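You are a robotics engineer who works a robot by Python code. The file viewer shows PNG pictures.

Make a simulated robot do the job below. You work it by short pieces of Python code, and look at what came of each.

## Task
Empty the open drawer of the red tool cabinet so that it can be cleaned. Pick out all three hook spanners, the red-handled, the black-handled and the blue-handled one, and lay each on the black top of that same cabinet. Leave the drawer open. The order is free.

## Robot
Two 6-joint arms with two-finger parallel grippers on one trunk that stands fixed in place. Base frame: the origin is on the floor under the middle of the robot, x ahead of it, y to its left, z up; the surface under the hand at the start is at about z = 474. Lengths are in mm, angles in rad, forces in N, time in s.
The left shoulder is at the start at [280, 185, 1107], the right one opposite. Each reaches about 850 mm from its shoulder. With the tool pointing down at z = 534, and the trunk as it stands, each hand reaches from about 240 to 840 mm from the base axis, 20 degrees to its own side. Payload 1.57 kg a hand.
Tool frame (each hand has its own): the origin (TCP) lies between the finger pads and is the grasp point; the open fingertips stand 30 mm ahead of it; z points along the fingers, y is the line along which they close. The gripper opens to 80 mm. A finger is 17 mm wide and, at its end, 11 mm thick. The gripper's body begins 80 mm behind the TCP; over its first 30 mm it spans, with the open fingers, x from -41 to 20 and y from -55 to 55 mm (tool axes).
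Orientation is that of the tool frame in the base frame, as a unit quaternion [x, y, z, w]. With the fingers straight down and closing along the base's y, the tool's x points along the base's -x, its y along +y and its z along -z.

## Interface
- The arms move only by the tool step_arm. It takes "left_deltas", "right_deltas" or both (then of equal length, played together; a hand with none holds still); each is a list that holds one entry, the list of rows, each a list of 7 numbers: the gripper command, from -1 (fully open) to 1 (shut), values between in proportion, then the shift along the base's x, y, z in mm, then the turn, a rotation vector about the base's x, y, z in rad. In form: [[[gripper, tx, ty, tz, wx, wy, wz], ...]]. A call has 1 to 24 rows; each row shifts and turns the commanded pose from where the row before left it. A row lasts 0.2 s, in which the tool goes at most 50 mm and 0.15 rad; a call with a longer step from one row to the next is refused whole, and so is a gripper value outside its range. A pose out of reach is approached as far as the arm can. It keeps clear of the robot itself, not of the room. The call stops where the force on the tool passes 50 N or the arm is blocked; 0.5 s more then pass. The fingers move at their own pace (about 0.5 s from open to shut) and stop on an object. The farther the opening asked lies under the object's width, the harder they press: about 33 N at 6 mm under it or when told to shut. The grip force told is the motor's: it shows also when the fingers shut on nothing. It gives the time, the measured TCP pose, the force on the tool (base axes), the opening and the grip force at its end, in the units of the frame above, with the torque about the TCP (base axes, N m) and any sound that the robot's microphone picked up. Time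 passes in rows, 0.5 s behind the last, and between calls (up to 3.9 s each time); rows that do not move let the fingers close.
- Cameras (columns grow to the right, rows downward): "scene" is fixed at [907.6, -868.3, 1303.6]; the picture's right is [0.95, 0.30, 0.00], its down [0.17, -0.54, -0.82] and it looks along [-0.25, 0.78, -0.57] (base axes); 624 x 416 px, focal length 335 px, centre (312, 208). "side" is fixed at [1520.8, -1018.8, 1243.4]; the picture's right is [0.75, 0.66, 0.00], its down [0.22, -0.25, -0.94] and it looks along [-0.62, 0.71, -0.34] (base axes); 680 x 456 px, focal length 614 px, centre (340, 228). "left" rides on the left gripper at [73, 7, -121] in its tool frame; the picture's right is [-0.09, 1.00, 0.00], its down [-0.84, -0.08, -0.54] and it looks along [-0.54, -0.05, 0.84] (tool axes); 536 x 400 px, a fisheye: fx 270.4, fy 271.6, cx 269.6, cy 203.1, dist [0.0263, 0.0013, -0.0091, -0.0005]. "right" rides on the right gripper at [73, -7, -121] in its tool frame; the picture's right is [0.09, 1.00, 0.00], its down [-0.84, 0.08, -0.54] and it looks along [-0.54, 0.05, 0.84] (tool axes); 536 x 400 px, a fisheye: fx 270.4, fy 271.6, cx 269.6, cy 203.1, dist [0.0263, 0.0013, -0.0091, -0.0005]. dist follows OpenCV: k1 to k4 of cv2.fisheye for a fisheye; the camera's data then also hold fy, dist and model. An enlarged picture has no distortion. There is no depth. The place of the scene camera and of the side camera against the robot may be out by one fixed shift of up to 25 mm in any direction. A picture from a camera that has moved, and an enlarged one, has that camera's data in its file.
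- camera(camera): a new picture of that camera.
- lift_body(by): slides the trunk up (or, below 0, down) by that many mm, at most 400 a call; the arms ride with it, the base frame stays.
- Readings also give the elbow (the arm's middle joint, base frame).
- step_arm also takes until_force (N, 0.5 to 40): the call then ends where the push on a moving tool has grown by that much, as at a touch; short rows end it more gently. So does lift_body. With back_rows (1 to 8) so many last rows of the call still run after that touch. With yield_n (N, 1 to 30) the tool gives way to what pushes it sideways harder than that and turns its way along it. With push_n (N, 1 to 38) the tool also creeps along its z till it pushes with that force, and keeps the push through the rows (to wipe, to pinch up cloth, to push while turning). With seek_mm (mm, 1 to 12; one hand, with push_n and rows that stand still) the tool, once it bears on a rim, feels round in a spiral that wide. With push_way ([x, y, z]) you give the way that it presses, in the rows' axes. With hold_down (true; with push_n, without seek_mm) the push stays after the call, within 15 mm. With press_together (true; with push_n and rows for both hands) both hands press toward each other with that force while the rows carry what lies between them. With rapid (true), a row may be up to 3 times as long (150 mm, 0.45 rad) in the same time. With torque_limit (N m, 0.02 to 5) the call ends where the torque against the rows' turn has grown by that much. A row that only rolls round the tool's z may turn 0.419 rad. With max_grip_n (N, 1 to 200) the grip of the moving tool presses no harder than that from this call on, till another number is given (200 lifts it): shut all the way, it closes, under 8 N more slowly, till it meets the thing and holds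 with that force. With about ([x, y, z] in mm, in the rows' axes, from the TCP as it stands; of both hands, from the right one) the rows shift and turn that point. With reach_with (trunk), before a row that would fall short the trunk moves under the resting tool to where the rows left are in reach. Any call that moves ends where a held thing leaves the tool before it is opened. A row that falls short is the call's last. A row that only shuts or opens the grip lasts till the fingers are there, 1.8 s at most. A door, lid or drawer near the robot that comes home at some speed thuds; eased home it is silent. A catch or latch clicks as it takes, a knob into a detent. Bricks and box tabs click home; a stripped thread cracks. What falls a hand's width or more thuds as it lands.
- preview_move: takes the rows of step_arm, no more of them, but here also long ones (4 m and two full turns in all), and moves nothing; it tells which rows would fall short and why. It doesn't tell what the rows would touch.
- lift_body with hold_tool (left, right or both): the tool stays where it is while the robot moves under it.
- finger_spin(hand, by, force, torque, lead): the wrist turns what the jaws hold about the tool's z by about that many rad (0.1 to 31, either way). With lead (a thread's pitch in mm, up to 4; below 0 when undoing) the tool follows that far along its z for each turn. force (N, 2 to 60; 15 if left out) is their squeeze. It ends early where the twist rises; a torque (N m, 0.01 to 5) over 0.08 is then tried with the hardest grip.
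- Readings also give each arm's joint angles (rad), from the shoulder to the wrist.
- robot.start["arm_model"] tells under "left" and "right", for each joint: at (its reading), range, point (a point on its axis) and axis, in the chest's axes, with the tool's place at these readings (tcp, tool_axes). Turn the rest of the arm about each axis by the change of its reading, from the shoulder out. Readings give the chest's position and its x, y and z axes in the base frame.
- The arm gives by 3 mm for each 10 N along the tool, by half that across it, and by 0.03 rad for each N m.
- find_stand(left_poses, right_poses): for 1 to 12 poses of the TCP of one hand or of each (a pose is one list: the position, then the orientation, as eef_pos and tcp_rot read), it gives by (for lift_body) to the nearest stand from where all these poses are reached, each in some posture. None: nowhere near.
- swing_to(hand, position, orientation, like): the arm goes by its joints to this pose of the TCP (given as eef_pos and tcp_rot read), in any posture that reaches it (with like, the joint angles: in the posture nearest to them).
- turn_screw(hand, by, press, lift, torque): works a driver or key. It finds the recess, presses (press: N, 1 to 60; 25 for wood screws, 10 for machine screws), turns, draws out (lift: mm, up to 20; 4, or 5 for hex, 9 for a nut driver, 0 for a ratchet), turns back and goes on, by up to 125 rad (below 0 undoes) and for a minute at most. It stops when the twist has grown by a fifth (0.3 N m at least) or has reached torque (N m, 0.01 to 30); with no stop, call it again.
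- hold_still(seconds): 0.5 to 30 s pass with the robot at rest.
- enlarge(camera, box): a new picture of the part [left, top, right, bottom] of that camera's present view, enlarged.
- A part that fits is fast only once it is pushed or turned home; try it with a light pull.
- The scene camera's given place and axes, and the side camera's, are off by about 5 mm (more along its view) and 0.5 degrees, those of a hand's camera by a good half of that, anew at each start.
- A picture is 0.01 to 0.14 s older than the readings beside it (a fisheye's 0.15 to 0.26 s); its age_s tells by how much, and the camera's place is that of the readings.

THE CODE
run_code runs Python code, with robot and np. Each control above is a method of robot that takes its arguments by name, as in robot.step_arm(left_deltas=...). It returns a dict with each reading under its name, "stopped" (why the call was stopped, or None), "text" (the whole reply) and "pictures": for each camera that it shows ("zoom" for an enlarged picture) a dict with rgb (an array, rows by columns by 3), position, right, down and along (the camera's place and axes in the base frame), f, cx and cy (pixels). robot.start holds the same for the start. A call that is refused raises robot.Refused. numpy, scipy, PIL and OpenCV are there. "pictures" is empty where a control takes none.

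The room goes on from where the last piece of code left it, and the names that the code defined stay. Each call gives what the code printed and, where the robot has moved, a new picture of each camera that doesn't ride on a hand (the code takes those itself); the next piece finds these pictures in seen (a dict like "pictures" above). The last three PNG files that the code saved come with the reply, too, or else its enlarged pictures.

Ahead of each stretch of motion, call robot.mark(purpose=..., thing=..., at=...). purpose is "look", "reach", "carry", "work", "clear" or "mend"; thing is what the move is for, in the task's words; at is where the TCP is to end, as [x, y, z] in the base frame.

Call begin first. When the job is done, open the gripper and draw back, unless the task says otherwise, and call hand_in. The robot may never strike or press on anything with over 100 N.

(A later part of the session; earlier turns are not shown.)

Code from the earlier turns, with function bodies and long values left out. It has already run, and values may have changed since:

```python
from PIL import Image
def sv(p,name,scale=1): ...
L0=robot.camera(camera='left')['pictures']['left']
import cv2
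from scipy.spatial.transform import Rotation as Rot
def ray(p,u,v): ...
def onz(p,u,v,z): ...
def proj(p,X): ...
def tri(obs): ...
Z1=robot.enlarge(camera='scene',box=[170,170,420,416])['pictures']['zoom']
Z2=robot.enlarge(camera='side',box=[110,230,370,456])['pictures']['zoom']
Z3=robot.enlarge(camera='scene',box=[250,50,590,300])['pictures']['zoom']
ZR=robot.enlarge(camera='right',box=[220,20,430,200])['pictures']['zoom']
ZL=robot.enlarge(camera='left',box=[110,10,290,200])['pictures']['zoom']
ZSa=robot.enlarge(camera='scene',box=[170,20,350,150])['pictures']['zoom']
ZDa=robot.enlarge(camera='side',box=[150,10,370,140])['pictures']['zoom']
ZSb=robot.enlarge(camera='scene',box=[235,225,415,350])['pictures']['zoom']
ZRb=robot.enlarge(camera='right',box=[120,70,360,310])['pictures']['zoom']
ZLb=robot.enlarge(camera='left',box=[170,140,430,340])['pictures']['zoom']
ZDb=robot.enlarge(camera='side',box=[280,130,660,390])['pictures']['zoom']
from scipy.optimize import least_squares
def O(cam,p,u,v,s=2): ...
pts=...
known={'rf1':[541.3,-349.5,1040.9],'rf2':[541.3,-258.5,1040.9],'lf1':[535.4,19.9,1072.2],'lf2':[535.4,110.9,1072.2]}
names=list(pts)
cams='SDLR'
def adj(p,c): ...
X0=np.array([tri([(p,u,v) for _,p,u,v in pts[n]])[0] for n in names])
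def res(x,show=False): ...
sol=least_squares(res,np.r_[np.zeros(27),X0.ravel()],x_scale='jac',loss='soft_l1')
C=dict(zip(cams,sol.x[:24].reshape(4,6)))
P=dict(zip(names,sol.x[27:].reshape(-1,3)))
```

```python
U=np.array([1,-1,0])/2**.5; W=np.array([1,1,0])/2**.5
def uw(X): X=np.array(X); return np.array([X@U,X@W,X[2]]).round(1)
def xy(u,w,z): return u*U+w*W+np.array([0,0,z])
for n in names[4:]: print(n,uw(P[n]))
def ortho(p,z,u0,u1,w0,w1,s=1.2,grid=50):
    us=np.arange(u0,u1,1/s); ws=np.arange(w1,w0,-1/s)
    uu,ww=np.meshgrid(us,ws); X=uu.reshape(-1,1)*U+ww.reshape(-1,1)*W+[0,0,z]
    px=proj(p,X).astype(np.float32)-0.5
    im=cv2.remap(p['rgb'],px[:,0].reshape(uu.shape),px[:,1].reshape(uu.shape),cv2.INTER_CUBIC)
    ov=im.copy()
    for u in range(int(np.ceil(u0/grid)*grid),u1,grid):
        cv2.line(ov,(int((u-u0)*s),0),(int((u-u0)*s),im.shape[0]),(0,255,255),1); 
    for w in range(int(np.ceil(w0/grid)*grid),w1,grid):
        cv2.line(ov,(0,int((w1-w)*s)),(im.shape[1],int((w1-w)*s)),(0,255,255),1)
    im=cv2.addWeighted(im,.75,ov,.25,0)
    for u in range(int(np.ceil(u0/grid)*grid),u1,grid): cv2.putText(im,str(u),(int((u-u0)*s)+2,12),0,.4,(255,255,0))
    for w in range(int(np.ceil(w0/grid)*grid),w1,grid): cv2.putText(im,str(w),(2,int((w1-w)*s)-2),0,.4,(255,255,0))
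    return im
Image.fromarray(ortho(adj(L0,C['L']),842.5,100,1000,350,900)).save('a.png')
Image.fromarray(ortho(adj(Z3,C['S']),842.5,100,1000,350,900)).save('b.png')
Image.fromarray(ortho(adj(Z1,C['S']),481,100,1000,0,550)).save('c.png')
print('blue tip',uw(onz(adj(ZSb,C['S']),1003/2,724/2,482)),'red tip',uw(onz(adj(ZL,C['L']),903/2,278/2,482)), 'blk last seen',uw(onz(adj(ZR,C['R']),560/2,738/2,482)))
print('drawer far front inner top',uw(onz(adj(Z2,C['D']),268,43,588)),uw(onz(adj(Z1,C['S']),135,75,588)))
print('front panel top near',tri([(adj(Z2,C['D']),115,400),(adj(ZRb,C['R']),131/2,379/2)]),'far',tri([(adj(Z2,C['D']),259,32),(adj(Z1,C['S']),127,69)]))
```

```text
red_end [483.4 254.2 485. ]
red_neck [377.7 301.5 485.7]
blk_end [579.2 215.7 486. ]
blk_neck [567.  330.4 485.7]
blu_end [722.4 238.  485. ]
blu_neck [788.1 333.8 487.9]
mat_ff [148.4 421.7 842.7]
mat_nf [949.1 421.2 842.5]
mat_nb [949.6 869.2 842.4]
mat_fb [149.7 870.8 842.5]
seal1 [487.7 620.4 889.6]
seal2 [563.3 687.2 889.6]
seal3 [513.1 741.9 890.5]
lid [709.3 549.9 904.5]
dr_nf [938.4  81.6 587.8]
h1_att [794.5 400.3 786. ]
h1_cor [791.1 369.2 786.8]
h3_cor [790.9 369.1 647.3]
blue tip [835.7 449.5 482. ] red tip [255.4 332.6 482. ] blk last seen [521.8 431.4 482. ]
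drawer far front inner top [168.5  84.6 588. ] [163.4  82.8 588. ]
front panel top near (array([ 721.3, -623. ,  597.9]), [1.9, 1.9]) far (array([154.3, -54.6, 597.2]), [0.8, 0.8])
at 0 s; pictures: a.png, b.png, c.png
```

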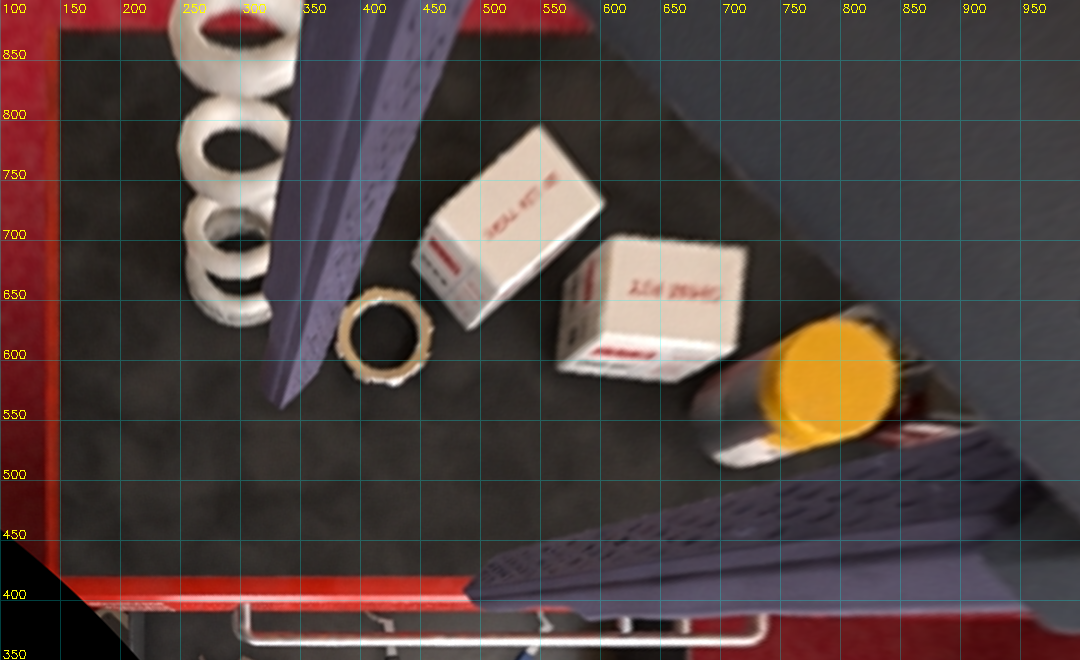

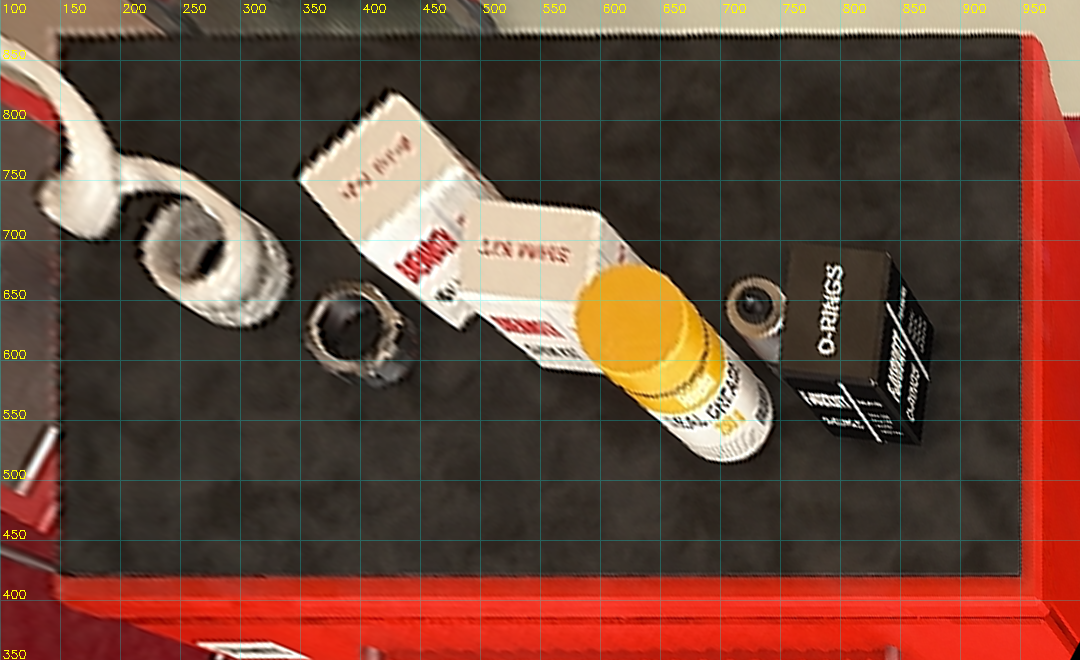

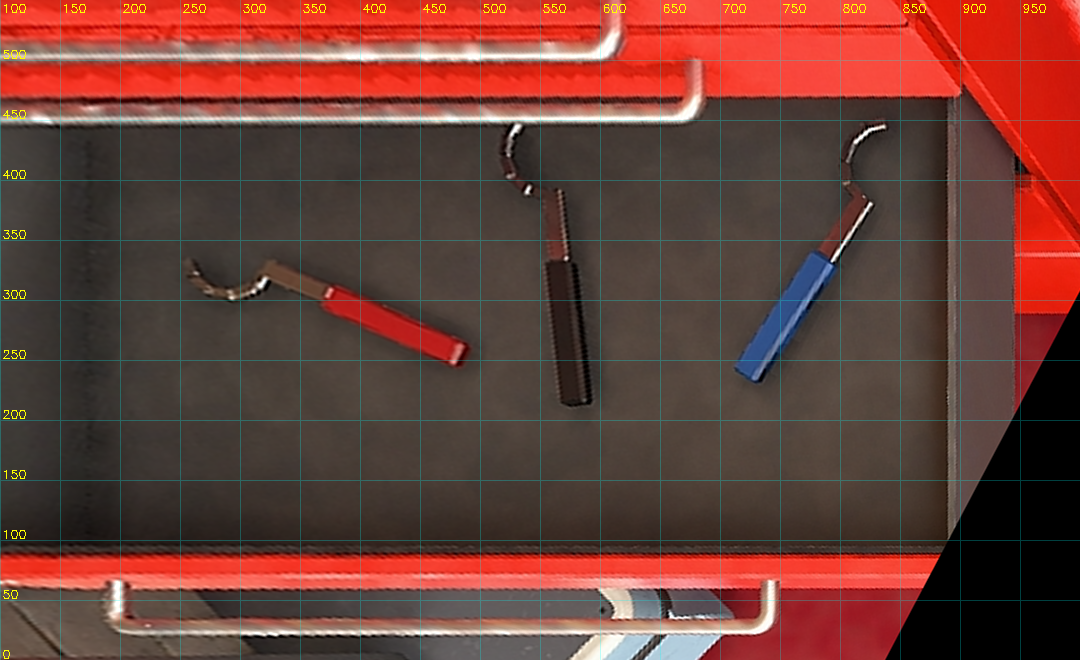

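```python
from scipy.interpolate import PchipInterpolator
TILT=12
def ori(h,t):
    ps=np.radians(h-45); t=np.radians(t); d=np.array([np.cos(ps),np.sin(ps),0]); Z=np.array([0,0,1.])
    z=-Z*np.cos(t)+d*np.sin(t); y=np.cross(Z,d); return Rot.from_matrix(np.stack([np.cross(y,z),y,z],1))
def g_of(mm): return float(np.clip(1-mm/40,-1,1))
def plan(wps,vmax=42,wmax=0.135,v0=14,v1=12,acc=14):
    # wps: u,w,z,heading,tilt,opening ; smooth curve, eased at both ends
    wps=np.array(wps,float); k=vmax/wmax
    seg=np.maximum(np.linalg.norm(np.diff(wps[:,:3],axis=0),axis=1),k*np.radians(np.linalg.norm(np.diff(wps[:,3:5],axis=0),axis=1)))
    f=PchipInterpolator(np.r_[0,np.cumsum(seg)],wps); q=f(np.linspace(0,seg.sum(),1500))
    ds=np.maximum(np.linalg.norm(np.diff(q[:,:3],axis=0),axis=1),k*np.radians(np.linalg.norm(np.diff(q[:,3:5],axis=0),axis=1)))
    s=np.r_[0,np.cumsum(ds)]
    for n in range(1,100):
        i=np.arange(n); st=np.minimum(vmax,np.minimum(v0+acc*i,v1+acc*(n-1-i)))
        if st.sum()>=s[-1]: break
    ss=np.cumsum(st)*s[-1]/st.sum()
    return np.stack([np.interp(ss,s,q[:,j]) for j in range(6)],1)
def rows_of(Q,st):
    p=np.array(st['right_eef_pos'],float); R=Rot.from_quat(st['right_tcp_rot']); out=[]
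    for q in Q:
        p2=xy(*q[:3]); R2=ori(q[3],q[4])
        out.append([g_of(q[5])]+(p2-p).tolist()+(R2*R.inv()).as_rotvec().tolist()); p,R=p2,R2
    return out
def cur(st,op):
    M=Rot.from_quat(st['right_tcp_rot']).as_matrix(); y=M[:,1]; d=np.cross(y,[0,0,1])
    return list(uw(st['right_eef_pos']))+[np.degrees(np.arctan2(d[1],d[0]))+45,np.degrees(np.arcsin(M[:,2]@d)),op]
AM=robot.start['arm_model']['right']; CH=np.array(robot.start['chest position'])
def fk(q):
    R=np.eye(3); t=np.zeros(3); pts_=[]
    for i in range(7):
        p=np.array(AM['point'][i]); a=np.array(AM['axis'][i]); pts_.append(R@p+t+CH)
        Ri=Rot.from_rotvec(a*(q[i]-AM['at'][i])).as_matrix(); t=t+R@(p-Ri@p); R=R@Ri
    return R@np.array(AM['tcp'])+t+CH, R@np.array(AM['tool_axes']).T, pts_
def ik(p,R,q0):
    def r(q):
        a,M,_=fk(q); return np.r_[a-p,200*(Rot.from_matrix(M)*R.inv()).as_rotvec(),0.01*(q-q0)]
    s=least_squares(r,q0); return s.x,np.abs(s.fun[:6]).max()
def check(Q,q0):
    q=np.array(q0,float)
    for w in Q:
        q,e=ik(xy(*w[:3]),ori(w[3],w[4]),q); a,M,pp=fk(q)
        print(np.round(w).astype(int),'q',q[[0,1,3,4,5,6]].round(2),'err %.0f'%e,'wrist',uw(pp[5]).round(),'fore',uw(pp[4]).round(),'elb',uw(pp[3]).round())
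    return q
def grasp(end,neck,along=78,z=506.6):
    e=uw(end)[:2]; n=uw(neck)[:2]; d=(n-e)/np.linalg.norm(n-e); c=(e+n)/2+d*(along-58-25*np.sin(np.radians(TILT)))
    return np.array([c[0],c[1],z,np.degrees(np.arctan2(d[1],d[0])),TILT])
G={k:grasp(P[k+'_end'],P[k+'_neck']) for k in('blu','blk','red')}
print(G)
st=robot.start; q0=st['right_joint angles']
for k in G: check([np.r_[G[k],50]],q0)
PL={'blu':[650,466,875,-2,TILT],'blk':[520,538,875,172,TILT],'red':[475,470,875,172,TILT]}
for k in PL: check([np.r_[PL[k],50]],q0)
def back(g,d):
    h=np.radians(g[3]); t=np.radians(g[4]); return np.array([g[0]-d*np.sin(t)*np.cos(h),g[1]-d*np.sin(t)*np.sin(h),g[2]+d*np.cos(t),g[3],g[4]])
Q=plan([cur(st,80),np.r_[back(G['blu'],230),55],np.r_[back(G['blu'],70),50]])
check(Q,q0)
print(robot.preview_move(right_deltas=[rows_of(np.vstack([Q,np.r_[G['blu'],50]]),st)])['text'])
print(robot.find_stand(right_poses=[xy(*g[:3]).tolist()+ori(g[3],g[4]).as_quat().tolist() for g in list(G.values())+list(PL.values())])['text'])
```

```text
{'blu': array([763.62181108, 298.10729835, 506.6       ,  55.55752399,
        12.        ]), 'blk': array([571.53440283, 287.76917998, 506.6       ,  96.07140547,
        12.        ]), 'red': array([417.03890164, 283.89612065, 506.6       , 155.89182282,
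        12.        ])}
[764 298 507  56  12  50] q [ 0.34  1.85  0.89  0.46  0.24 -0.97] err 0 wrist [737. 260. 727.] fore [668. 227. 909.] elb [606. 198. 982.]
[572 288 507  96  12  50] q [ 0.17  1.73  1.59 -0.59 -0.33 -0.49] err 0 wrist [576. 241. 727.] fore [605. 261. 922.] elb [ 590.  251. 1020.]
[417 284 507 156  12  50] q [-0.2   1.76  1.77 -0.54 -0.41 -1.24] err 0 wrist [460. 265. 727.] fore [502. 328. 910.] elb [ 503.  331. 1010.]
[650 466 875  -2  12  50] q [-0.18  0.85  1.59 -0.31  0.61  1.25] err 0 wrist [ 603.  468. 1095.] fore [ 531.  363. 1247.] elb [ 482.  291. 1296.]
[520 538 875 172  12  50] q [-0.31  0.94  1.39  0.26  0.89 -2.07] err 0 wrist [ 566.  532. 1095.] fore [ 501.  404. 1232.] elb [ 459.  322. 1271.]
[475 470 875 172  12  50] q [-0.33  0.76  1.81  0.33  0.67 -2.15] err 0 wrist [ 521.  464. 1095.] fore [ 474.  366. 1261.] elb [ 439.  294. 1320.]
[ 604  171 1060   46    1   79] q [ 0.43  0.01  2.21  0.01  0.91 -0.44] err 0 wrist [ 603.  170. 1285.] fore [ 455.  114. 1406.] elb [ 366.   81. 1434.]
[ 618  178 1039   47    2   77] q [ 0.43  0.08  2.22  0.02  0.81 -0.47] err 0 wrist [ 612.  173. 1264.] fore [ 474.  121. 1396.] elb [ 386.   88. 1431.]
[ 636  189 1006   48    4   74] q [ 0.43  0.18  2.22  0.05  0.68 -0.53] err 0 wrist [ 626.  178. 1231.] fore [ 501.  131. 1378.] elb [ 418.  100. 1423.]
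[654 199 973  50   6  71] q [ 0.43  0.3   2.21  0.09  0.55 -0.59] err 0 wrist [ 640.  182. 1197.] fore [ 529.  141. 1356.] elb [ 451.  112. 1410.]
[670 209 939  51   7  68] q [ 0.43  0.41  2.19  0.15  0.44 -0.68] err 0 wrist [ 653.  187. 1162.] fore [ 556.  151. 1332.] elb [ 483.  124. 1393.]
[686 218 905  53   9  65] q [ 0.43  0.53  2.15  0.24  0.34 -0.78] err 0 wrist [ 665.  191. 1127.] fore [ 582.  161. 1304.] elb [ 513.  135. 1372.]
[699 227 869  54  10  63] q [ 0.43  0.65  2.1   0.36  0.26 -0.93] err 0 wrist [ 676.  196. 1091.] fore [ 606.  170. 1274.] elb [ 542.  146. 1347.]
[711 236 833  54  11  60] q [ 0.43  0.77  2.04  0.54  0.2  -1.11] err 0 wrist [ 687.  202. 1054.] fore [ 626.  179. 1242.] elb [ 566.  156. 1318.]
[722 245 797  55  11  58] q [ 0.42  0.89  1.97  0.75  0.16 -1.33] err 0 wrist [ 696.  208. 1017.] fore [ 644.  188. 1207.] elb [ 588.  166. 1287.]
[731 253 760  55  12  56] q [ 0.41  1.    1.88  0.96  0.14 -1.54] err 0 wrist [705. 214. 980.] fore [ 658.  196. 1172.] elb [ 605.  175. 1253.]
[738 261 722  56  12  55] q [ 0.4   1.12  1.79  1.11  0.13 -1.68] err 0 wrist [712. 222. 942.] fore [ 669.  205. 1135.] elb [ 617.  184. 1218.]
[744 268 684  56  12  53] q [ 0.39  1.24  1.68  1.17  0.12 -1.73] err 0 wrist [718. 229. 904.] fore [ 677.  212. 1098.] elb [ 626.  191. 1181.]
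[749 275 646  56  12  52] q [ 0.38  1.35  1.56  1.15  0.12 -1.7 ] err 0 wrist [723. 236. 866.] fore [ 682.  219. 1059.] elb [ 631.  197. 1142.]
[753 281 610  56  12  51] q [ 0.37  1.47  1.43  1.05  0.13 -1.59] err 0 wrist [727. 242. 830.] fore [ 683.  223. 1022.] elb [ 631.  200. 1104.]
[755 284 586  56  12  50] q [ 0.36  1.55  1.34  0.95  0.13 -1.49] err 0 wrist [728. 246. 806.] fore [682. 225. 998.] elb [ 629.  202. 1079.]
[755 286 575  56  12  50] q [ 0.36  1.58  1.29  0.9   0.14 -1.43] err 0 wrist [729. 248. 795.] fore [682. 226. 986.] elb [ 628.  202. 1067.]
every row is in reach
by: -100.0
at 0 s; pictures: scene, side
```

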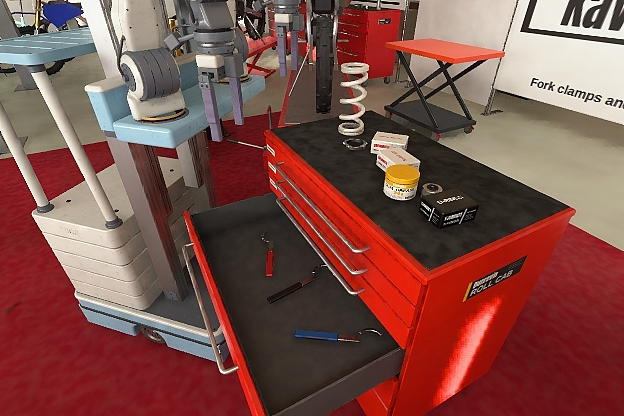

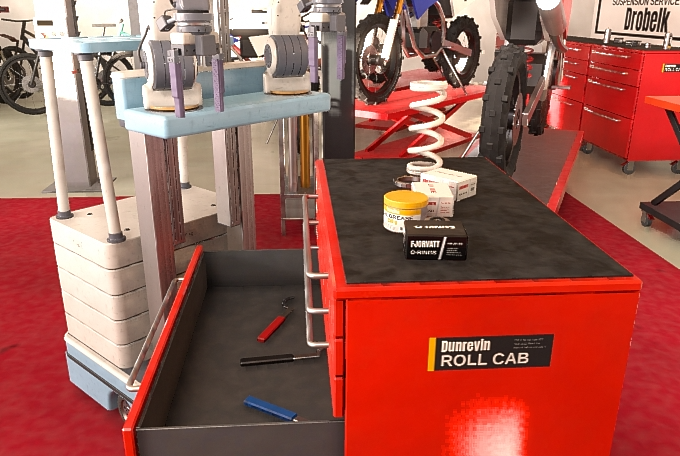

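```python
def pose(g): return xy(*g[:3]).tolist()+ori(g[3],g[4]).as_quat().tolist()
for nm,D in(('G',G),('PL',PL)):
    for k,g in D.items():
        for t in (0,12,20):
            g2=np.array(g,float); g2[4]=t
            print(nm,k,t,robot.find_stand(right_poses=[pose(g2)])['text'])
print('shelf far front top',tri([(adj(ZSa,C['S']),650/2,362/2),(adj(ZDa,C['D']),1108/2,572/2)]))
print('shelf far front bottom',tri([(adj(ZSa,C['S']),655/2,442/2),(adj(ZDa,C['D']),1110/2,668/2)]))
print('shelf near front bottom',tri([(adj(ZSa,C['S']),75/2,820/2),(adj(ZDa,C['D']),105/2,850/2)]))
```

```text
G blu 0 by: -300.0
G blu 12 by: -200.0
G blu 20 by: -200.0
G blk 0 by: 0.0
G blk 12 by: 0.0
G blk 20 by: 0.0
G red 0 by: 0.0
G red 12 by: 0.0
G red 20 by: 0.0
PL blu 0 by: 0.0
PL blu 12 by: 0.0
PL blu 20 by: 0.0
PL blk 0 by: 0.0
PL blk 12 by: 0.0
PL blk 20 by: 0.0
PL red 0 by: 0.0
PL red 12 by: 0.0
PL red 20 by: 0.0
shelf far front top (array([ 364.1,  260.7, 1009. ]), [0.0, 0.0])
shelf far front bottom (array([361.6, 264.4, 965.2]), [0.5, 0.5])
shelf near front bottom (array([ 359.7, -263.4,  963.3]), [0.5, 0.5])
at 0 s; pictures: scene, side
```

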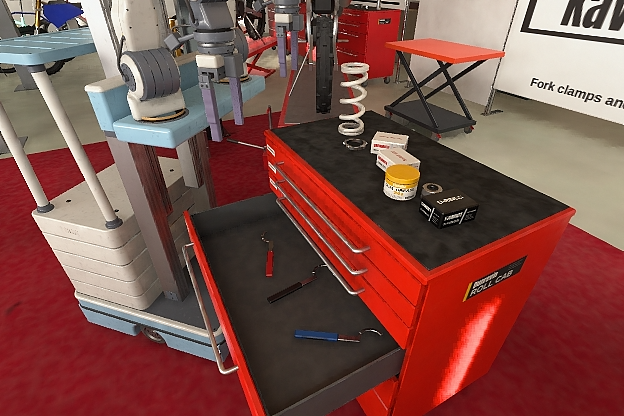

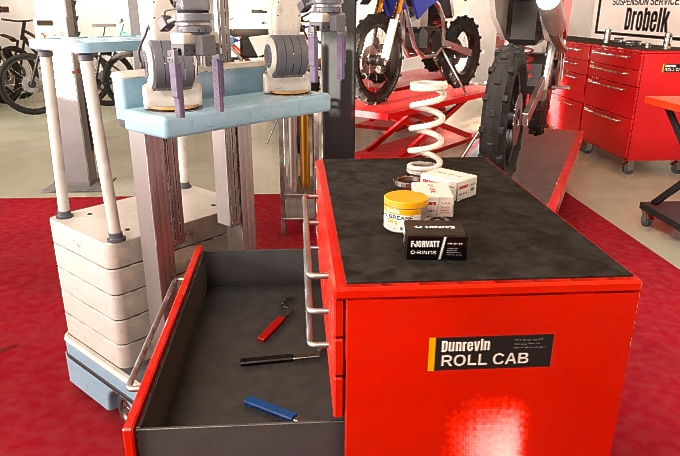

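```python
TILT=17
G={k:grasp(P[k+'_end'],P[k+'_neck']) for k in('blu','blk','red')}
g=G['blu']; print(g)
Q=plan([cur(st,80),[715,232,860,52,17,62],np.r_[back(g,170),50],np.r_[back(g,70),48]])
q=check(Q,q0)
q=check([np.r_[g,48]],q)
print(robot.preview_move(right_deltas=[rows_of(np.vstack([Q,np.r_[g,50]]),st)])['text'])
Q2=plan([np.r_[g,0],[g[0]-2,g[1]-8,535,54,17,0],[754,250,590,40,20,0],[754,248,700,36,22,0],[735,265,840,18,20,0],[690,350,925,2,17,0],[655,452,915,-2,17,0],[650,466,885,-2,17,0]])
q=check(Q2,q)
```

```text
[762.42759179 296.36595576 506.6         55.55752399  17.        ]
[ 606  172 1061   45    1   79] q [ 0.43  0.01  2.21  0.01  0.9  -0.45] err 0 wrist [ 602.  168. 1286.] fore [ 454.  114. 1406.] elb [ 365.   80. 1435.]
[ 622  180 1042   46    4   77] q [ 0.44  0.07  2.22  0.04  0.79 -0.49] err 0 wrist [ 612.  169. 1267.] fore [ 471.  118. 1397.] elb [ 383.   87. 1432.]
[ 645  191 1012   47    8   74] q [ 0.45  0.17  2.23  0.1   0.64 -0.57] err 0 wrist [ 625.  170. 1235.] fore [ 498.  126. 1380.] elb [ 413.   96. 1425.]
[666 202 981  48  11  72] q [ 0.46  0.27  2.22  0.2   0.49 -0.69] err 0 wrist [ 638.  170. 1202.] fore [ 525.  133. 1360.] elb [ 445.  106. 1413.]
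[685 212 948  50  14  69] q [ 0.47  0.39  2.21  0.36  0.36 -0.87] err 0 wrist [ 650.  172. 1166.] fore [ 553.  140. 1336.] elb [ 478.  116. 1397.]
[700 221 913  51  16  66] q [ 0.47  0.51  2.18  0.61  0.26 -1.15] err 0 wrist [ 662.  174. 1129.] fore [ 580.  148. 1308.] elb [ 511.  126. 1376.]
[712 229 876  52  17  63] q [ 0.47  0.63  2.14  0.95  0.2  -1.51] err 0 wrist [ 671.  178. 1091.] fore [ 604.  156. 1276.] elb [ 541.  136. 1351.]
[718 236 837  53  17  60] q [ 0.46  0.75  2.1   1.31  0.17 -1.89] err 0 wrist [ 678.  183. 1053.] fore [ 624.  165. 1242.] elb [ 567.  146. 1322.]
[723 240 799  54  17  57] q [ 0.46  0.88  2.04  1.69  0.17 -2.28] err 0 wrist [ 684.  187. 1014.] fore [ 642.  173. 1207.] elb [ 589.  155. 1290.]
[726 244 759  54  17  55] q [ 0.45  0.99  1.98  1.97  0.19 -2.57] err 0 wrist [688. 191. 975.] fore [ 656.  180. 1170.] elb [ 608.  163. 1256.]
[729 248 720  55  17  52] q [ 0.45  1.11  1.9   2.13  0.2  -2.75] err 0 wrist [691. 194. 936.] fore [ 667.  186. 1132.] elb [ 622.  170. 1220.]
[733 253 681  56  17  50] q [ 0.44  1.23  1.8   2.21  0.21 -2.83] err 0 wrist [696. 199. 897.] fore [ 675.  192. 1094.] elb [ 632.  176. 1182.]
[738 261 643  56  17  49] q [ 0.43  1.35  1.68  2.22  0.21 -2.82] err 0 wrist [701. 206. 858.] fore [ 680.  198. 1055.] elb [ 636.  182. 1144.]
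[744 270 607  56  17  48] q [ 0.41  1.46  1.54  2.14  0.2  -2.73] err 0 wrist [707. 216. 822.] fore [ 681.  205. 1019.] elb [ 636.  188. 1106.]
[749 276 584  56  17  48] q [ 0.4   1.54  1.43  2.04  0.18 -2.61] err 0 wrist [712. 222. 799.] fore [681. 210. 995.] elb [ 634.  191. 1081.]
[751 279 574  56  17  48] q [ 0.4   1.58  1.38  1.97  0.17 -2.53] err 0 wrist [714. 225. 789.] fore [680. 212. 984.] elb [ 632.  192. 1069.]
[762 296 507  56  17  48] q [ 0.37  1.83  0.99  1.18  0.17 -1.71] err 0 wrist [725. 242. 722.] fore [668. 217. 910.] elb [611. 192. 987.]
every row is in reach
[762 293 520  55  17   0] q [ 0.37  1.78  1.08  1.36  0.16 -1.89] err 0 wrist [724. 239. 735.] fore [672. 217. 925.] elb [ 617.  193. 1004.]
[759 283 544  53  17   0] q [ 0.39  1.68  1.23  1.8   0.15 -2.3 ] err 0 wrist [719. 230. 759.] fore [678. 213. 952.] elb [ 626.  192. 1035.]
[756 262 567  45  19   0] q [ 0.42  1.59  1.41  2.45  0.21 -2.86] err 0 wrist [705. 211. 780.] fore [680. 201. 977.] elb [ 635.  184. 1064.]
[754 250 599  39  20   0] q [ 0.44  1.49  1.57  2.71  0.28 -3.05] err 0 wrist [694. 200. 810.] fore [ 679.  195. 1008.] elb [ 639.  180. 1098.]
[754 249 639  38  21   0] q [ 0.44  1.37  1.71  2.76  0.31 -3.07] err 0 wrist [690. 198. 849.] fore [ 677.  194. 1047.] elb [ 638.  180. 1138.]
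[754 248 680  37  22   0] q [ 0.44  1.25  1.81  2.78  0.31 -3.07] err 0 wrist [687. 198. 889.] fore [ 672.  192. 1086.] elb [ 632.  178. 1176.]
[753 248 721  34  22   0] q [ 0.43  1.13  1.9   2.81  0.28 -3.04] err 0 wrist [684. 201. 929.] fore [ 664.  193. 1126.] elb [ 621.  177. 1215.]
[750 251 761  30  22   0] q [ 0.4   1.01  1.98  2.91  0.22 -3.04] err 0 wrist [678. 210. 970.] fore [ 649.  198. 1166.] elb [ 603.  179. 1252.]
[744 257 800  24  21   0] q [ 0.36  0.89  2.03  3.16  0.14 -3.15] err 0 wrist [ 671.  224. 1011.] fore [ 631.  206. 1204.] elb [ 580.  182. 1287.]
[735 265 839  18  20   0] q [ 0.3   0.77  2.07  4.11  0.07 -3.95] err 0 wrist [ 662.  241. 1051.] fore [ 609.  213. 1240.] elb [ 554.  185. 1318.]
[724 282 874  12  19   0] q [ 0.23  0.67  2.06  5.4   0.14 -5.09] err 0 wrist [ 652.  266. 1087.] fore [ 586.  225. 1269.] elb [ 527.  189. 1341.]
[711 306 903   7  18   0] q [ 0.15  0.61  2.03  5.69  0.27 -5.23] err 0 wrist [ 642.  297. 1117.] fore [ 565.  241. 1291.] elb [ 504.  196. 1356.]
[695 338 923   3  17   0] q [ 0.06  0.58  1.97  5.79  0.4  -5.17] err 0 wrist [ 629.  334. 1138.] fore [ 547.  261. 1303.] elb [ 486.  207. 1361.]
[680 375 924   1  17   0] q [-0.04  0.62  1.89  5.8   0.47 -5.05] err 0 wrist [ 615.  375. 1140.] fore [ 535.  289. 1300.] elb [ 478.  228. 1354.]
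[668 414 922  -1  17   0] q [-0.12  0.67  1.79  5.81  0.54 -4.97] err 0 wrist [ 602.  415. 1137.] fore [ 525.  317. 1291.] elb [ 472.  250. 1342.]
[656 450 916  -2  17   0] q [-0.19  0.73  1.69  5.83  0.61 -4.92] err 0 wrist [ 590.  452. 1131.] fore [ 517.  344. 1280.] elb [ 467.  271. 1327.]
[651 463 896  -2  17   0] q [-0.21  0.79  1.65  5.82  0.59 -4.88] err 0 wrist [ 586.  465. 1111.] fore [ 516.  358. 1263.] elb [ 469.  285. 1312.]
[650 466 885  -2  17   0] q [-0.22  0.82  1.64  5.81  0.58 -4.86] err 0 wrist [ 584.  468. 1100.] fore [ 517.  363. 1254.] elb [ 471.  290. 1304.]
at 0 s; pictures: scene, side
```

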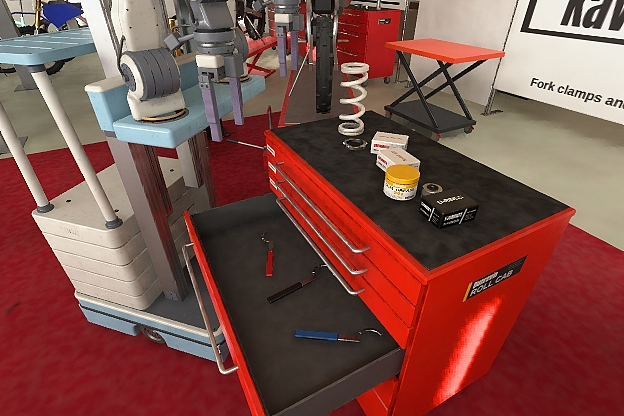

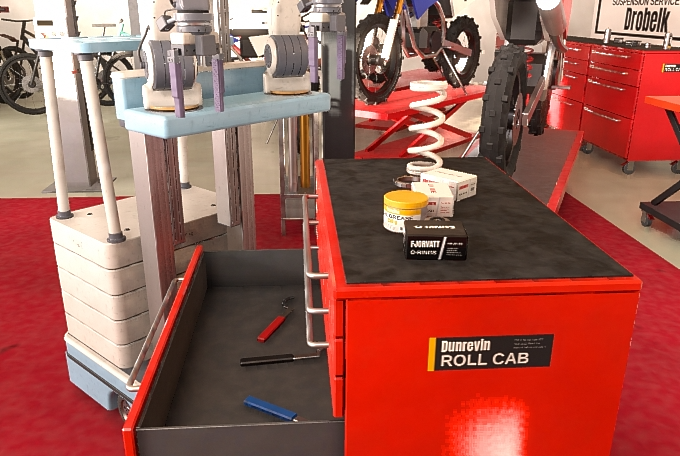

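```python
SH=np.array([280,-185,0.]); Zv=np.array([0,0,1.])
def mkR(z,d):
    z=z/np.linalg.norm(z); y=np.cross(d,z); y/=np.linalg.norm(y); return Rot.from_matrix(np.stack([np.cross(y,z),y,z],1))
def full(q):
    # q: pad point u,w,z (25 mm ahead of the TCP), heading, tilt -> TCP position, rotation
    c=xy(*q[:3]); ps=np.radians(q[3]-45); d=np.array([np.cos(ps),np.sin(ps),0])
    r=(c-SH)*[1,1,0]; r/=np.linalg.norm(r); s=np.cross(Zv,r); l=np.tan(np.radians(q[4]))*d
    R=mkR(-Zv+(l@r)*r,r); p=c-25*R.as_matrix()[:,2]; az=np.arctan2(r[1],r[0])
    def rr(x):
        a,M,_=fk([-az,x[0],0,x[1],0,x[2],0]); return np.r_[a-p,200*(M[:,2]-R.as_matrix()[:,2])]
    q5=least_squares(rr,[1,1.7,.3]).x[2]
    f=np.clip((abs(q5)-0.06)/0.28,0,1); f=f*f*(3-2*f)
    R=mkR(-Zv+(l@r)*r+f*(l@s)*s,d); return c-25*R.as_matrix()[:,2],R
def rows_of(Q,st):
    p=np.array(st['right_eef_pos'],float); R=Rot.from_quat(st['right_tcp_rot']); out=[]
    for q in Q:
        p2,R2=full(q); out.append([g_of(q[5])]+(p2-p).tolist()+(R2*R.inv()).as_rotvec().tolist()); p,R=p2,R2
    return out
def cur(st,op):
    M=Rot.from_quat(st['right_tcp_rot']).as_matrix(); y=M[:,1]; d=np.cross(y,[0,0,1]); d/=np.linalg.norm(d)
    return np.array(list(uw(np.array(st['right_eef_pos'])+25*M[:,2]))+[np.degrees(np.arctan2(d[1],d[0]))+45,np.degrees(np.arcsin(M[:,2]@d)),op])
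def check(Q,q0):
    q=np.array(q0,float)
    for w in Q:
        q,e=ik(*full(w),q); a,M,pp=fk(q)
        print(np.round(w).astype(int),'q',q[[0,1,3,4,5,6]].round(2),'e%.0f'%e,'roll %.1f'%np.degrees(np.arcsin(M[2,1])),'wr',uw(pp[5]).round(),'fo',uw(pp[4]).round())
    return q
def grasp(end,neck,along=78,z=482,t=10):
    e=uw(end)[:2]; n=uw(neck)[:2]; d=(n-e)/np.linalg.norm(n-e); c=(e+n)/2+d*(along-58)
    return np.array([c[0],c[1],z,np.degrees(np.arctan2(d[1],d[0])),t])
G={k:grasp(P[k+'_end'],P[k+'_neck']) for k in('blu','blk','red')}
G['blu'][4]=8
g=G['blu']; print(G)
Q=plan([cur(st,80),[712,235,820,52,6,62],[g[0]-8,g[1]-10,640,g[3],8,50],[g[0]-2,g[1]-2,545,g[3],8,48]])
q=check(Q,q0); q=check([np.r_[g,48]],q)
print(robot.preview_move(right_deltas=[rows_of(np.vstack([Q,np.r_[g,50]]),st)])['text'])
Q2=plan([np.r_[g,0],[g[0]-2,g[1]-8,510,54,8,0],[754,250,565,40,8,0],[752,248,680,34,8,0],[735,265,815,16,8,0],[690,350,900,2,7,0],[655,452,890,-2,7,0],[650,466,860,-2,7,0]])
q=check(Q2,q)
check([np.r_[G['blk'],48],np.r_[G['red'],48]],[.17,1.7,0,1.6,0,-.3,-1])
```

```text
{'blu': array([766.56157086, 302.39388871, 482.        ,  55.55752399,
         8.        ]), 'blk': array([570.98464369, 292.93781707, 482.        ,  96.07140547,
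        10.        ]), 'red': array([412.29448217, 286.0192147 , 482.        , 155.89182282,
        10.        ])}
[ 605  171 1035   45    0   79] q [ 0.43  0.02  2.21  0.    0.91 -0.44] e0 roll 0.0 wr [ 604.  170. 1285.] fo [ 456.  115. 1406.]
[ 619  177 1013   46    1   77] q [ 0.43  0.09  2.21  0.01  0.82 -0.46] e0 roll 0.0 wr [ 615.  174. 1263.] fo [ 477.  122. 1395.]
[639 187 980  47   2  74] q [ 0.43  0.2   2.2   0.03  0.7  -0.49] e0 roll 0.0 wr [ 632.  180. 1230.] fo [ 507.  133. 1376.]
[657 197 946  48   3  72] q [ 0.43  0.32  2.18  0.05  0.6  -0.53] e0 roll 0.0 wr [ 648.  186. 1196.] fo [ 536.  145. 1354.]
[675 207 912  50   4  69] q [ 0.42  0.44  2.14  0.07  0.5  -0.57] e0 roll 0.0 wr [ 663.  193. 1161.] fo [ 564.  156. 1329.]
[690 218 876  51   5  66] q [ 0.42  0.56  2.09  0.11  0.42 -0.61] e0 roll 0.0 wr [ 677.  201. 1126.] fo [ 590.  168. 1300.]
[705 229 841  51   6  64] q [ 0.41  0.68  2.03  0.14  0.35 -0.66] e0 roll 0.0 wr [ 689.  209. 1090.] fo [ 613.  179. 1270.]
[717 240 805  52   6  61] q [ 0.4   0.8   1.96  0.17  0.29 -0.69] e0 roll -0.3 wr [ 700.  220. 1053.] fo [ 632.  192. 1237.]
[729 253 769  53   7  58] q [ 0.38  0.92  1.88  0.18  0.25 -0.69] e0 roll -0.7 wr [ 710.  233. 1017.] fo [ 647.  206. 1203.]
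[740 267 733  54   7  55] q [ 0.35  1.03  1.78  0.18  0.23 -0.69] e0 roll -1.2 wr [719. 246. 981.] fo [ 660.  219. 1168.]
[749 280 696  55   8  53] q [ 0.34  1.15  1.67  0.18  0.21 -0.68] e0 roll -1.5 wr [727. 258. 944.] fo [ 669.  231. 1132.]
[756 289 658  55   8  51] q [ 0.32  1.27  1.55  0.18  0.21 -0.68] e0 roll -1.6 wr [733. 268. 906.] fo [ 676.  240. 1094.]
[761 295 619  56   8  49] q [ 0.32  1.39  1.42  0.18  0.21 -0.67] e0 roll -1.6 wr [737. 273. 867.] fo [ 680.  244. 1054.]
[763 299 581  56   8  48] q [ 0.32  1.51  1.29  0.19  0.22 -0.68] e0 roll -1.3 wr [741. 276. 829.] fo [ 681.  246. 1016.]
[764 300 556  56   8  48] q [ 0.32  1.59  1.19  0.2   0.24 -0.69] e0 roll -1.1 wr [742. 276. 804.] fo [680. 245. 990.]
[765 300 545  56   8  48] q [ 0.32  1.63  1.15  0.2   0.25 -0.69] e0 roll -0.9 wr [743. 276. 793.] fo [679. 244. 978.]
[767 302 482  56   8  48] q [ 0.33  1.88  0.79  0.2   0.36 -0.69] e0 roll 0.0 wr [747. 274. 730.] fo [666. 234. 906.]
every row is in reach
[766 299 495  55   8   0] q [ 0.33  1.81  0.9   0.21  0.31 -0.7 ] e0 roll -0.1 wr [746. 272. 743.] fo [671. 235. 923.]
[763 289 519  53   8   0] q [ 0.34  1.7   1.08  0.18  0.24 -0.64] e0 roll -1.1 wr [740. 266. 767.] fo [677. 235. 953.]
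[757 263 543  45   8   0] q [ 0.36  1.6   1.28  0.07  0.14 -0.44] e0 roll -2.2 wr [729. 248. 791.] fo [681. 226. 982.]
[754 250 576  39   8   0] q [ 0.38  1.48  1.44  0.01  0.09 -0.29] e0 roll -2.1 wr [723. 236. 823.] fo [ 683.  219. 1017.]
[753 249 616  37   8   0] q [ 0.38  1.36  1.56  0.01  0.09 -0.25] e0 roll -1.8 wr [722. 235. 864.] fo [ 682.  218. 1057.]
[753 248 656  35   8   0] q [ 0.38  1.24  1.66  0.02  0.11 -0.24] e0 roll -1.6 wr [722. 234. 904.] fo [ 678.  216. 1096.]
[751 248 697  33   8   0] q [ 0.38  1.13  1.74  0.03  0.14 -0.2 ] e0 roll -1.1 wr [720. 234. 944.] fo [ 671.  213. 1135.]
[748 251 737  28   8   0] q [ 0.37  1.01  1.81  0.02  0.18 -0.1 ] e0 roll -0.3 wr [716. 236. 984.] fo [ 659.  212. 1172.]
[742 257 776  22   8   0] q [ 0.35  0.9   1.86 -0.02  0.24  0.07] e0 roll 0.1 wr [ 710.  243. 1024.] fo [ 644.  213. 1208.]
[735 265 815  16   8   0] q [ 0.32  0.8   1.9  -0.08  0.31  0.27] e0 roll 0.1 wr [ 702.  255. 1063.] fo [ 625.  217. 1242.]
[724 282 850  11   8   0] q [ 0.26  0.71  1.91 -0.11  0.4   0.43] e0 roll 0.0 wr [ 691.  276. 1098.] fo [ 605.  226. 1269.]
[710 307 879   7   7   0] q [ 0.19  0.65  1.89 -0.13  0.49  0.58] e0 roll 0.0 wr [ 679.  303. 1126.] fo [ 585.  240. 1290.]
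[695 338 898   3   7   0] q [ 0.11  0.63  1.84 -0.13  0.58  0.73] e0 roll 0.0 wr [ 665.  337. 1146.] fo [ 568.  260. 1301.]
[680 376 899   1   7   0] q [ 0.02  0.65  1.78 -0.14  0.63  0.87] e0 roll 0.0 wr [ 650.  375. 1148.] fo [ 557.  286. 1298.]
[667 414 897  -1   7   0] q [-0.06  0.7   1.69 -0.15  0.68  0.98] e0 roll 0.0 wr [ 637.  414. 1145.] fo [ 547.  313. 1290.]
[656 450 891  -2   7   0] q [-0.13  0.77  1.59 -0.15  0.72  1.06] e0 roll 0.0 wr [ 625.  451. 1139.] fo [ 539.  340. 1278.]
[651 463 871  -2   7   0] q [-0.15  0.82  1.55 -0.16  0.7   1.09] e0 roll 0.0 wr [ 621.  464. 1119.] fo [ 539.  353. 1262.]
[650 466 860  -2   7   0] q [-0.16  0.85  1.54 -0.16  0.69  1.1 ] e0 roll 0.0 wr [ 620.  467. 1108.] fo [ 540.  358. 1253.]
[571 293 482  96  10  48] q [ 0.13  1.72  1.59 -0.48 -0.29 -0.56] e0 roll -0.6 wr [573. 253. 729.] fo [599. 273. 924.]
[412 286 482 156  10  48] q [-0.24  1.76  1.78 -0.44 -0.41 -1.29] e0 roll 0.0 wr [452. 268. 728.] fo [492. 334. 911.]
at 0 s; pictures: scene, side
```

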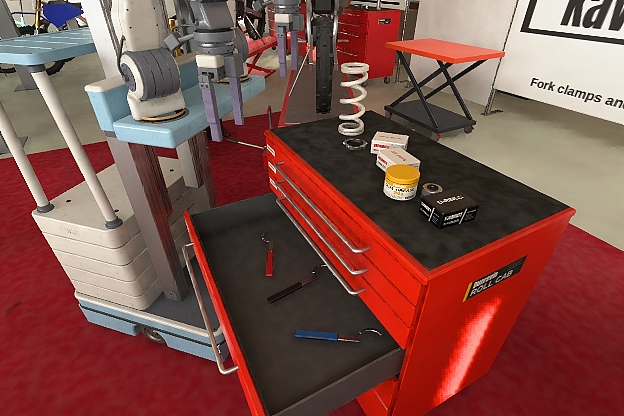

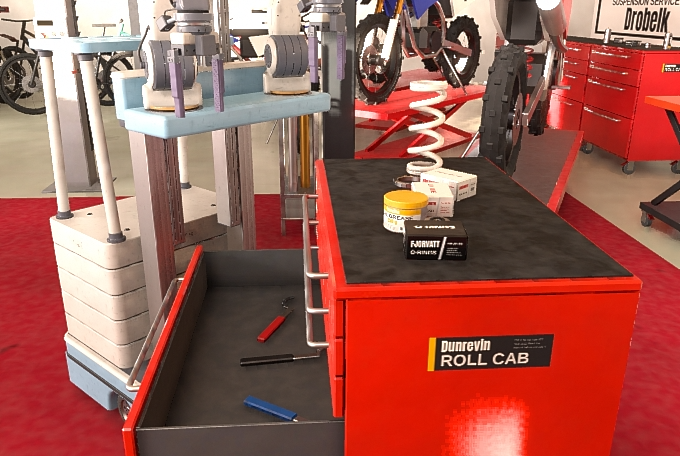

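```python
def go(Q,**kw):
    global st
    st=robot.step_arm(right_deltas=[rows_of(Q,st)],**kw)
    print('stopped',st['stopped'],'t',st['t'],'pad',cur(st,st['right_opening']).round(1),'F',st['right_wrist_force'],'T',st['right_ft_torque'],'grip',st['right_grasp_force'],'q',st['right_joint angles'],'chest',st['chest position'])
    return st
robot.mark(purpose='reach',thing='blue-handled hook spanner',at=full(np.r_[g,0])[0].round(1).tolist())
go(Q); print(st['text'])
R1=robot.camera(camera='right')['pictures']['right']; sv(R1,'a.png',2)
ZR1=robot.enlarge(camera='right',box=[170,20,370,220])['pictures']['zoom']; sv(ZR1,'b.png',2)
```

```text
stopped None t 4.2 pad [764.7 299.4 544.2  55.4   7.3  47.7] F [-0.1, 0.0, 0.5] T [-0.01, 0.01, -0.02] grip 0.0 q [0.318, 1.644, 0.0, 1.129, 0.187, 0.25, -0.681] chest [280.0, -0.1, 1110.3]
t: 4.2
left_eef_pos: [535.5, 65.3, 1102.3]
left_tcp_rot: [-0.001, 1.0, 0.0, 0.0]
left_wrist_force: [0.5, -0.8, 0.5]
left_ft_torque: [0.03, 0.01, -0.02]
left_opening: 80.0
left_grasp_force: 0.2
left_joint angles: [-0.438, -0.073, 0.0, 2.161, 0.0, 1.054, 0.438]
left_elbow: [290.7, 180.6, 1437.9]
right_eef_pos: [749.2, -329.1, 569.0]
right_tcp_rot: [-0.091, 0.994, -0.004, 0.064]
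right_wrist_force: [-0.1, 0.0, 0.5]
right_ft_torque: [-0.01, 0.01, -0.02]
right_opening: 47.7
right_grasp_force: 0.0
right_joint angles: [0.318, 1.644, 0.0, 1.129, 0.187, 0.25, -0.681]
right_elbow: [590.5, -285.5, 1046.5]
right joints allow a turn about the tool's z of: [3.665, -2.269]
trunk travel left (down, up): [-702.0, 288.0]
chest position: [280.0, -0.1, 1110.3]
chest axes: [[1.0, 0.0, -0.0001], [0.0, 1.0, 0.0], [0.0001, 0.0, 1.0]]
at 4 s; pictures: scene, side, a.png, b.png
```

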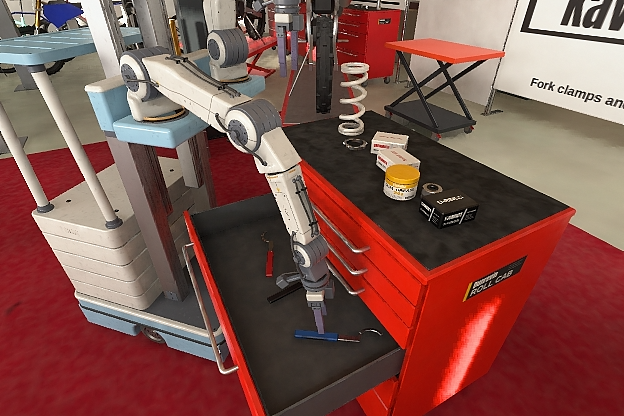

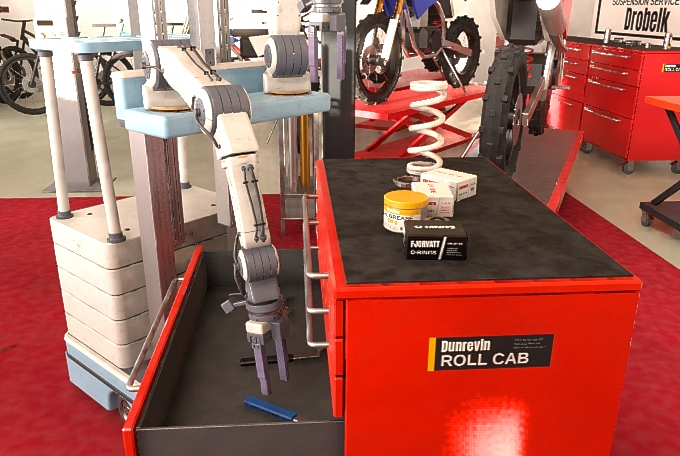

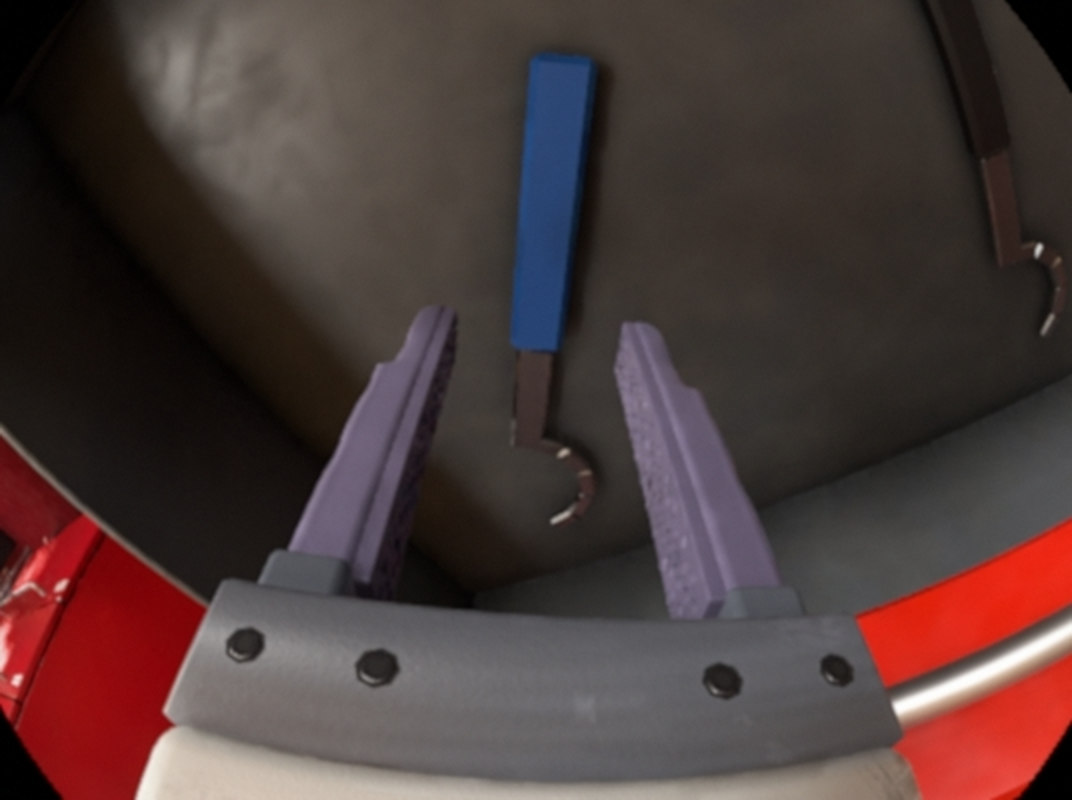

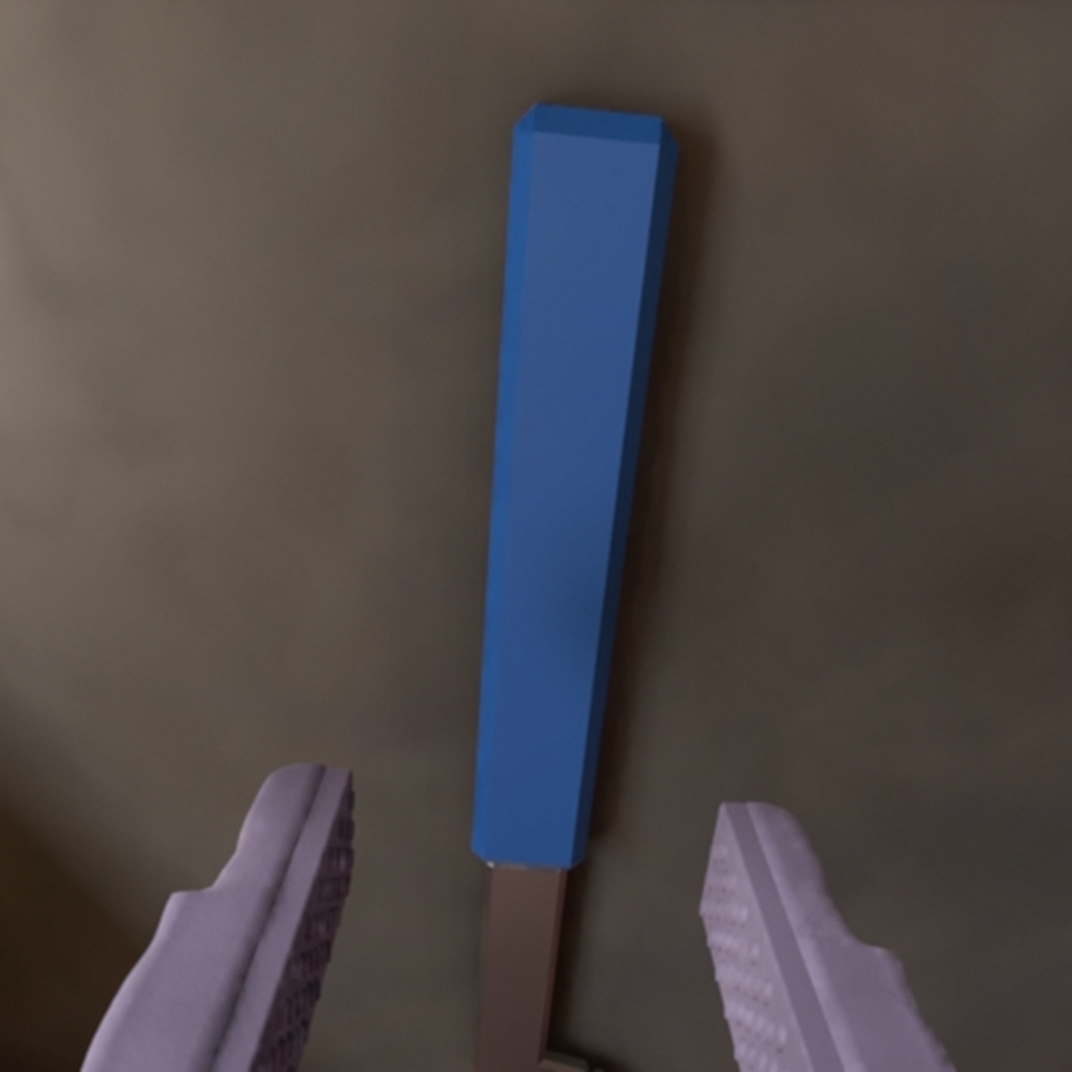

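```python
for z in (482,486,490):
    e=onz(ZR1,596/2,137/2,z); n=onz(ZR1,529/2,864/2,z); print(z,uw(e),uw(n),'len',np.linalg.norm(e-n).round(1),'width',np.linalg.norm(onz(ZR1,513/2,130/2,z-3)-onz(ZR1,678/2,145/2,z-3)).round(1),grasp(e,n).round(1))
print(tri([(ZR1,596/2,137/2),(adj(ZSb,C['S']),431/2,717/2),(adj(Z2,C['D']),355,340)]))
print(tri([(ZR1,529/2,864/2),(adj(ZSb,C['S']),706/2,741/2),(adj(Z2,C['D']),449,374)]))
print('blk neck',tri([(R1,994/2,153/2),(ZR,424/2,667/2)]))
print('blue tip',uw(onz(R1,553/2,522/2,482)),'bulge',uw(onz(R1,595/2,485/2,482)),'blk tip',uw(onz(R1,1043/2,333/2,482)))
M=Rot.from_quat(st['right_tcp_rot']).as_matrix(); p=np.array(st['right_eef_pos'])
print('tips in picture',2*proj(ZR1,[p+M@[x,y,30] for y in(-23.85,23.85) for x in(8.5,-8.5)]))
ZD1=robot.enlarge(camera='side',box=[190,230,360,440])['pictures']['zoom']; sv(ZD1,'a.png',2)
print('tips side',2*proj(adj(ZD1,C['D']),[p+M@[0,y,30] for y in(-29.3,29.3)]))
```

```text
482 [720.4 236.4 482. ] [787.5 336.7 482. ] len 120.7 width 23.1 [765.1 303.2 482.   56.2  10. ]
486 [720.3 236.1 486. ] [786.1 334.3 486. ] len 118.2 width 22.7 [764.3 301.8 482.   56.2  10. ]
490 [720.2 235.9 490. ] [784.6 332.  490. ] len 115.8 width 22.2 [763.5 300.6 482.   56.2  10. ]
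(array([ 678.2, -341.2,  483.3]), [2.0, 1.5, 0.9])
(array([ 792.2, -319.8,  486.5]), [0.4, 0.7, 0.5])
blk neck (array([ 633.3, -165.3,  487.3]), [0.4, 0.4])
blue tip [839.4 447.6 482. ] bulge [803.1 429.1 482. ] blk tip [526.9 451.  482. ]
tips in picture [[359.18055072 769.27715493]
 [357.72758482 878.55079511]
 [701.55330975 798.76258346]
 [681.96574053 904.91942679]]
tips side [[643.99433019 713.21577762]
 [721.80526919 649.97550254]]
at 4 s; pictures: a.png
```

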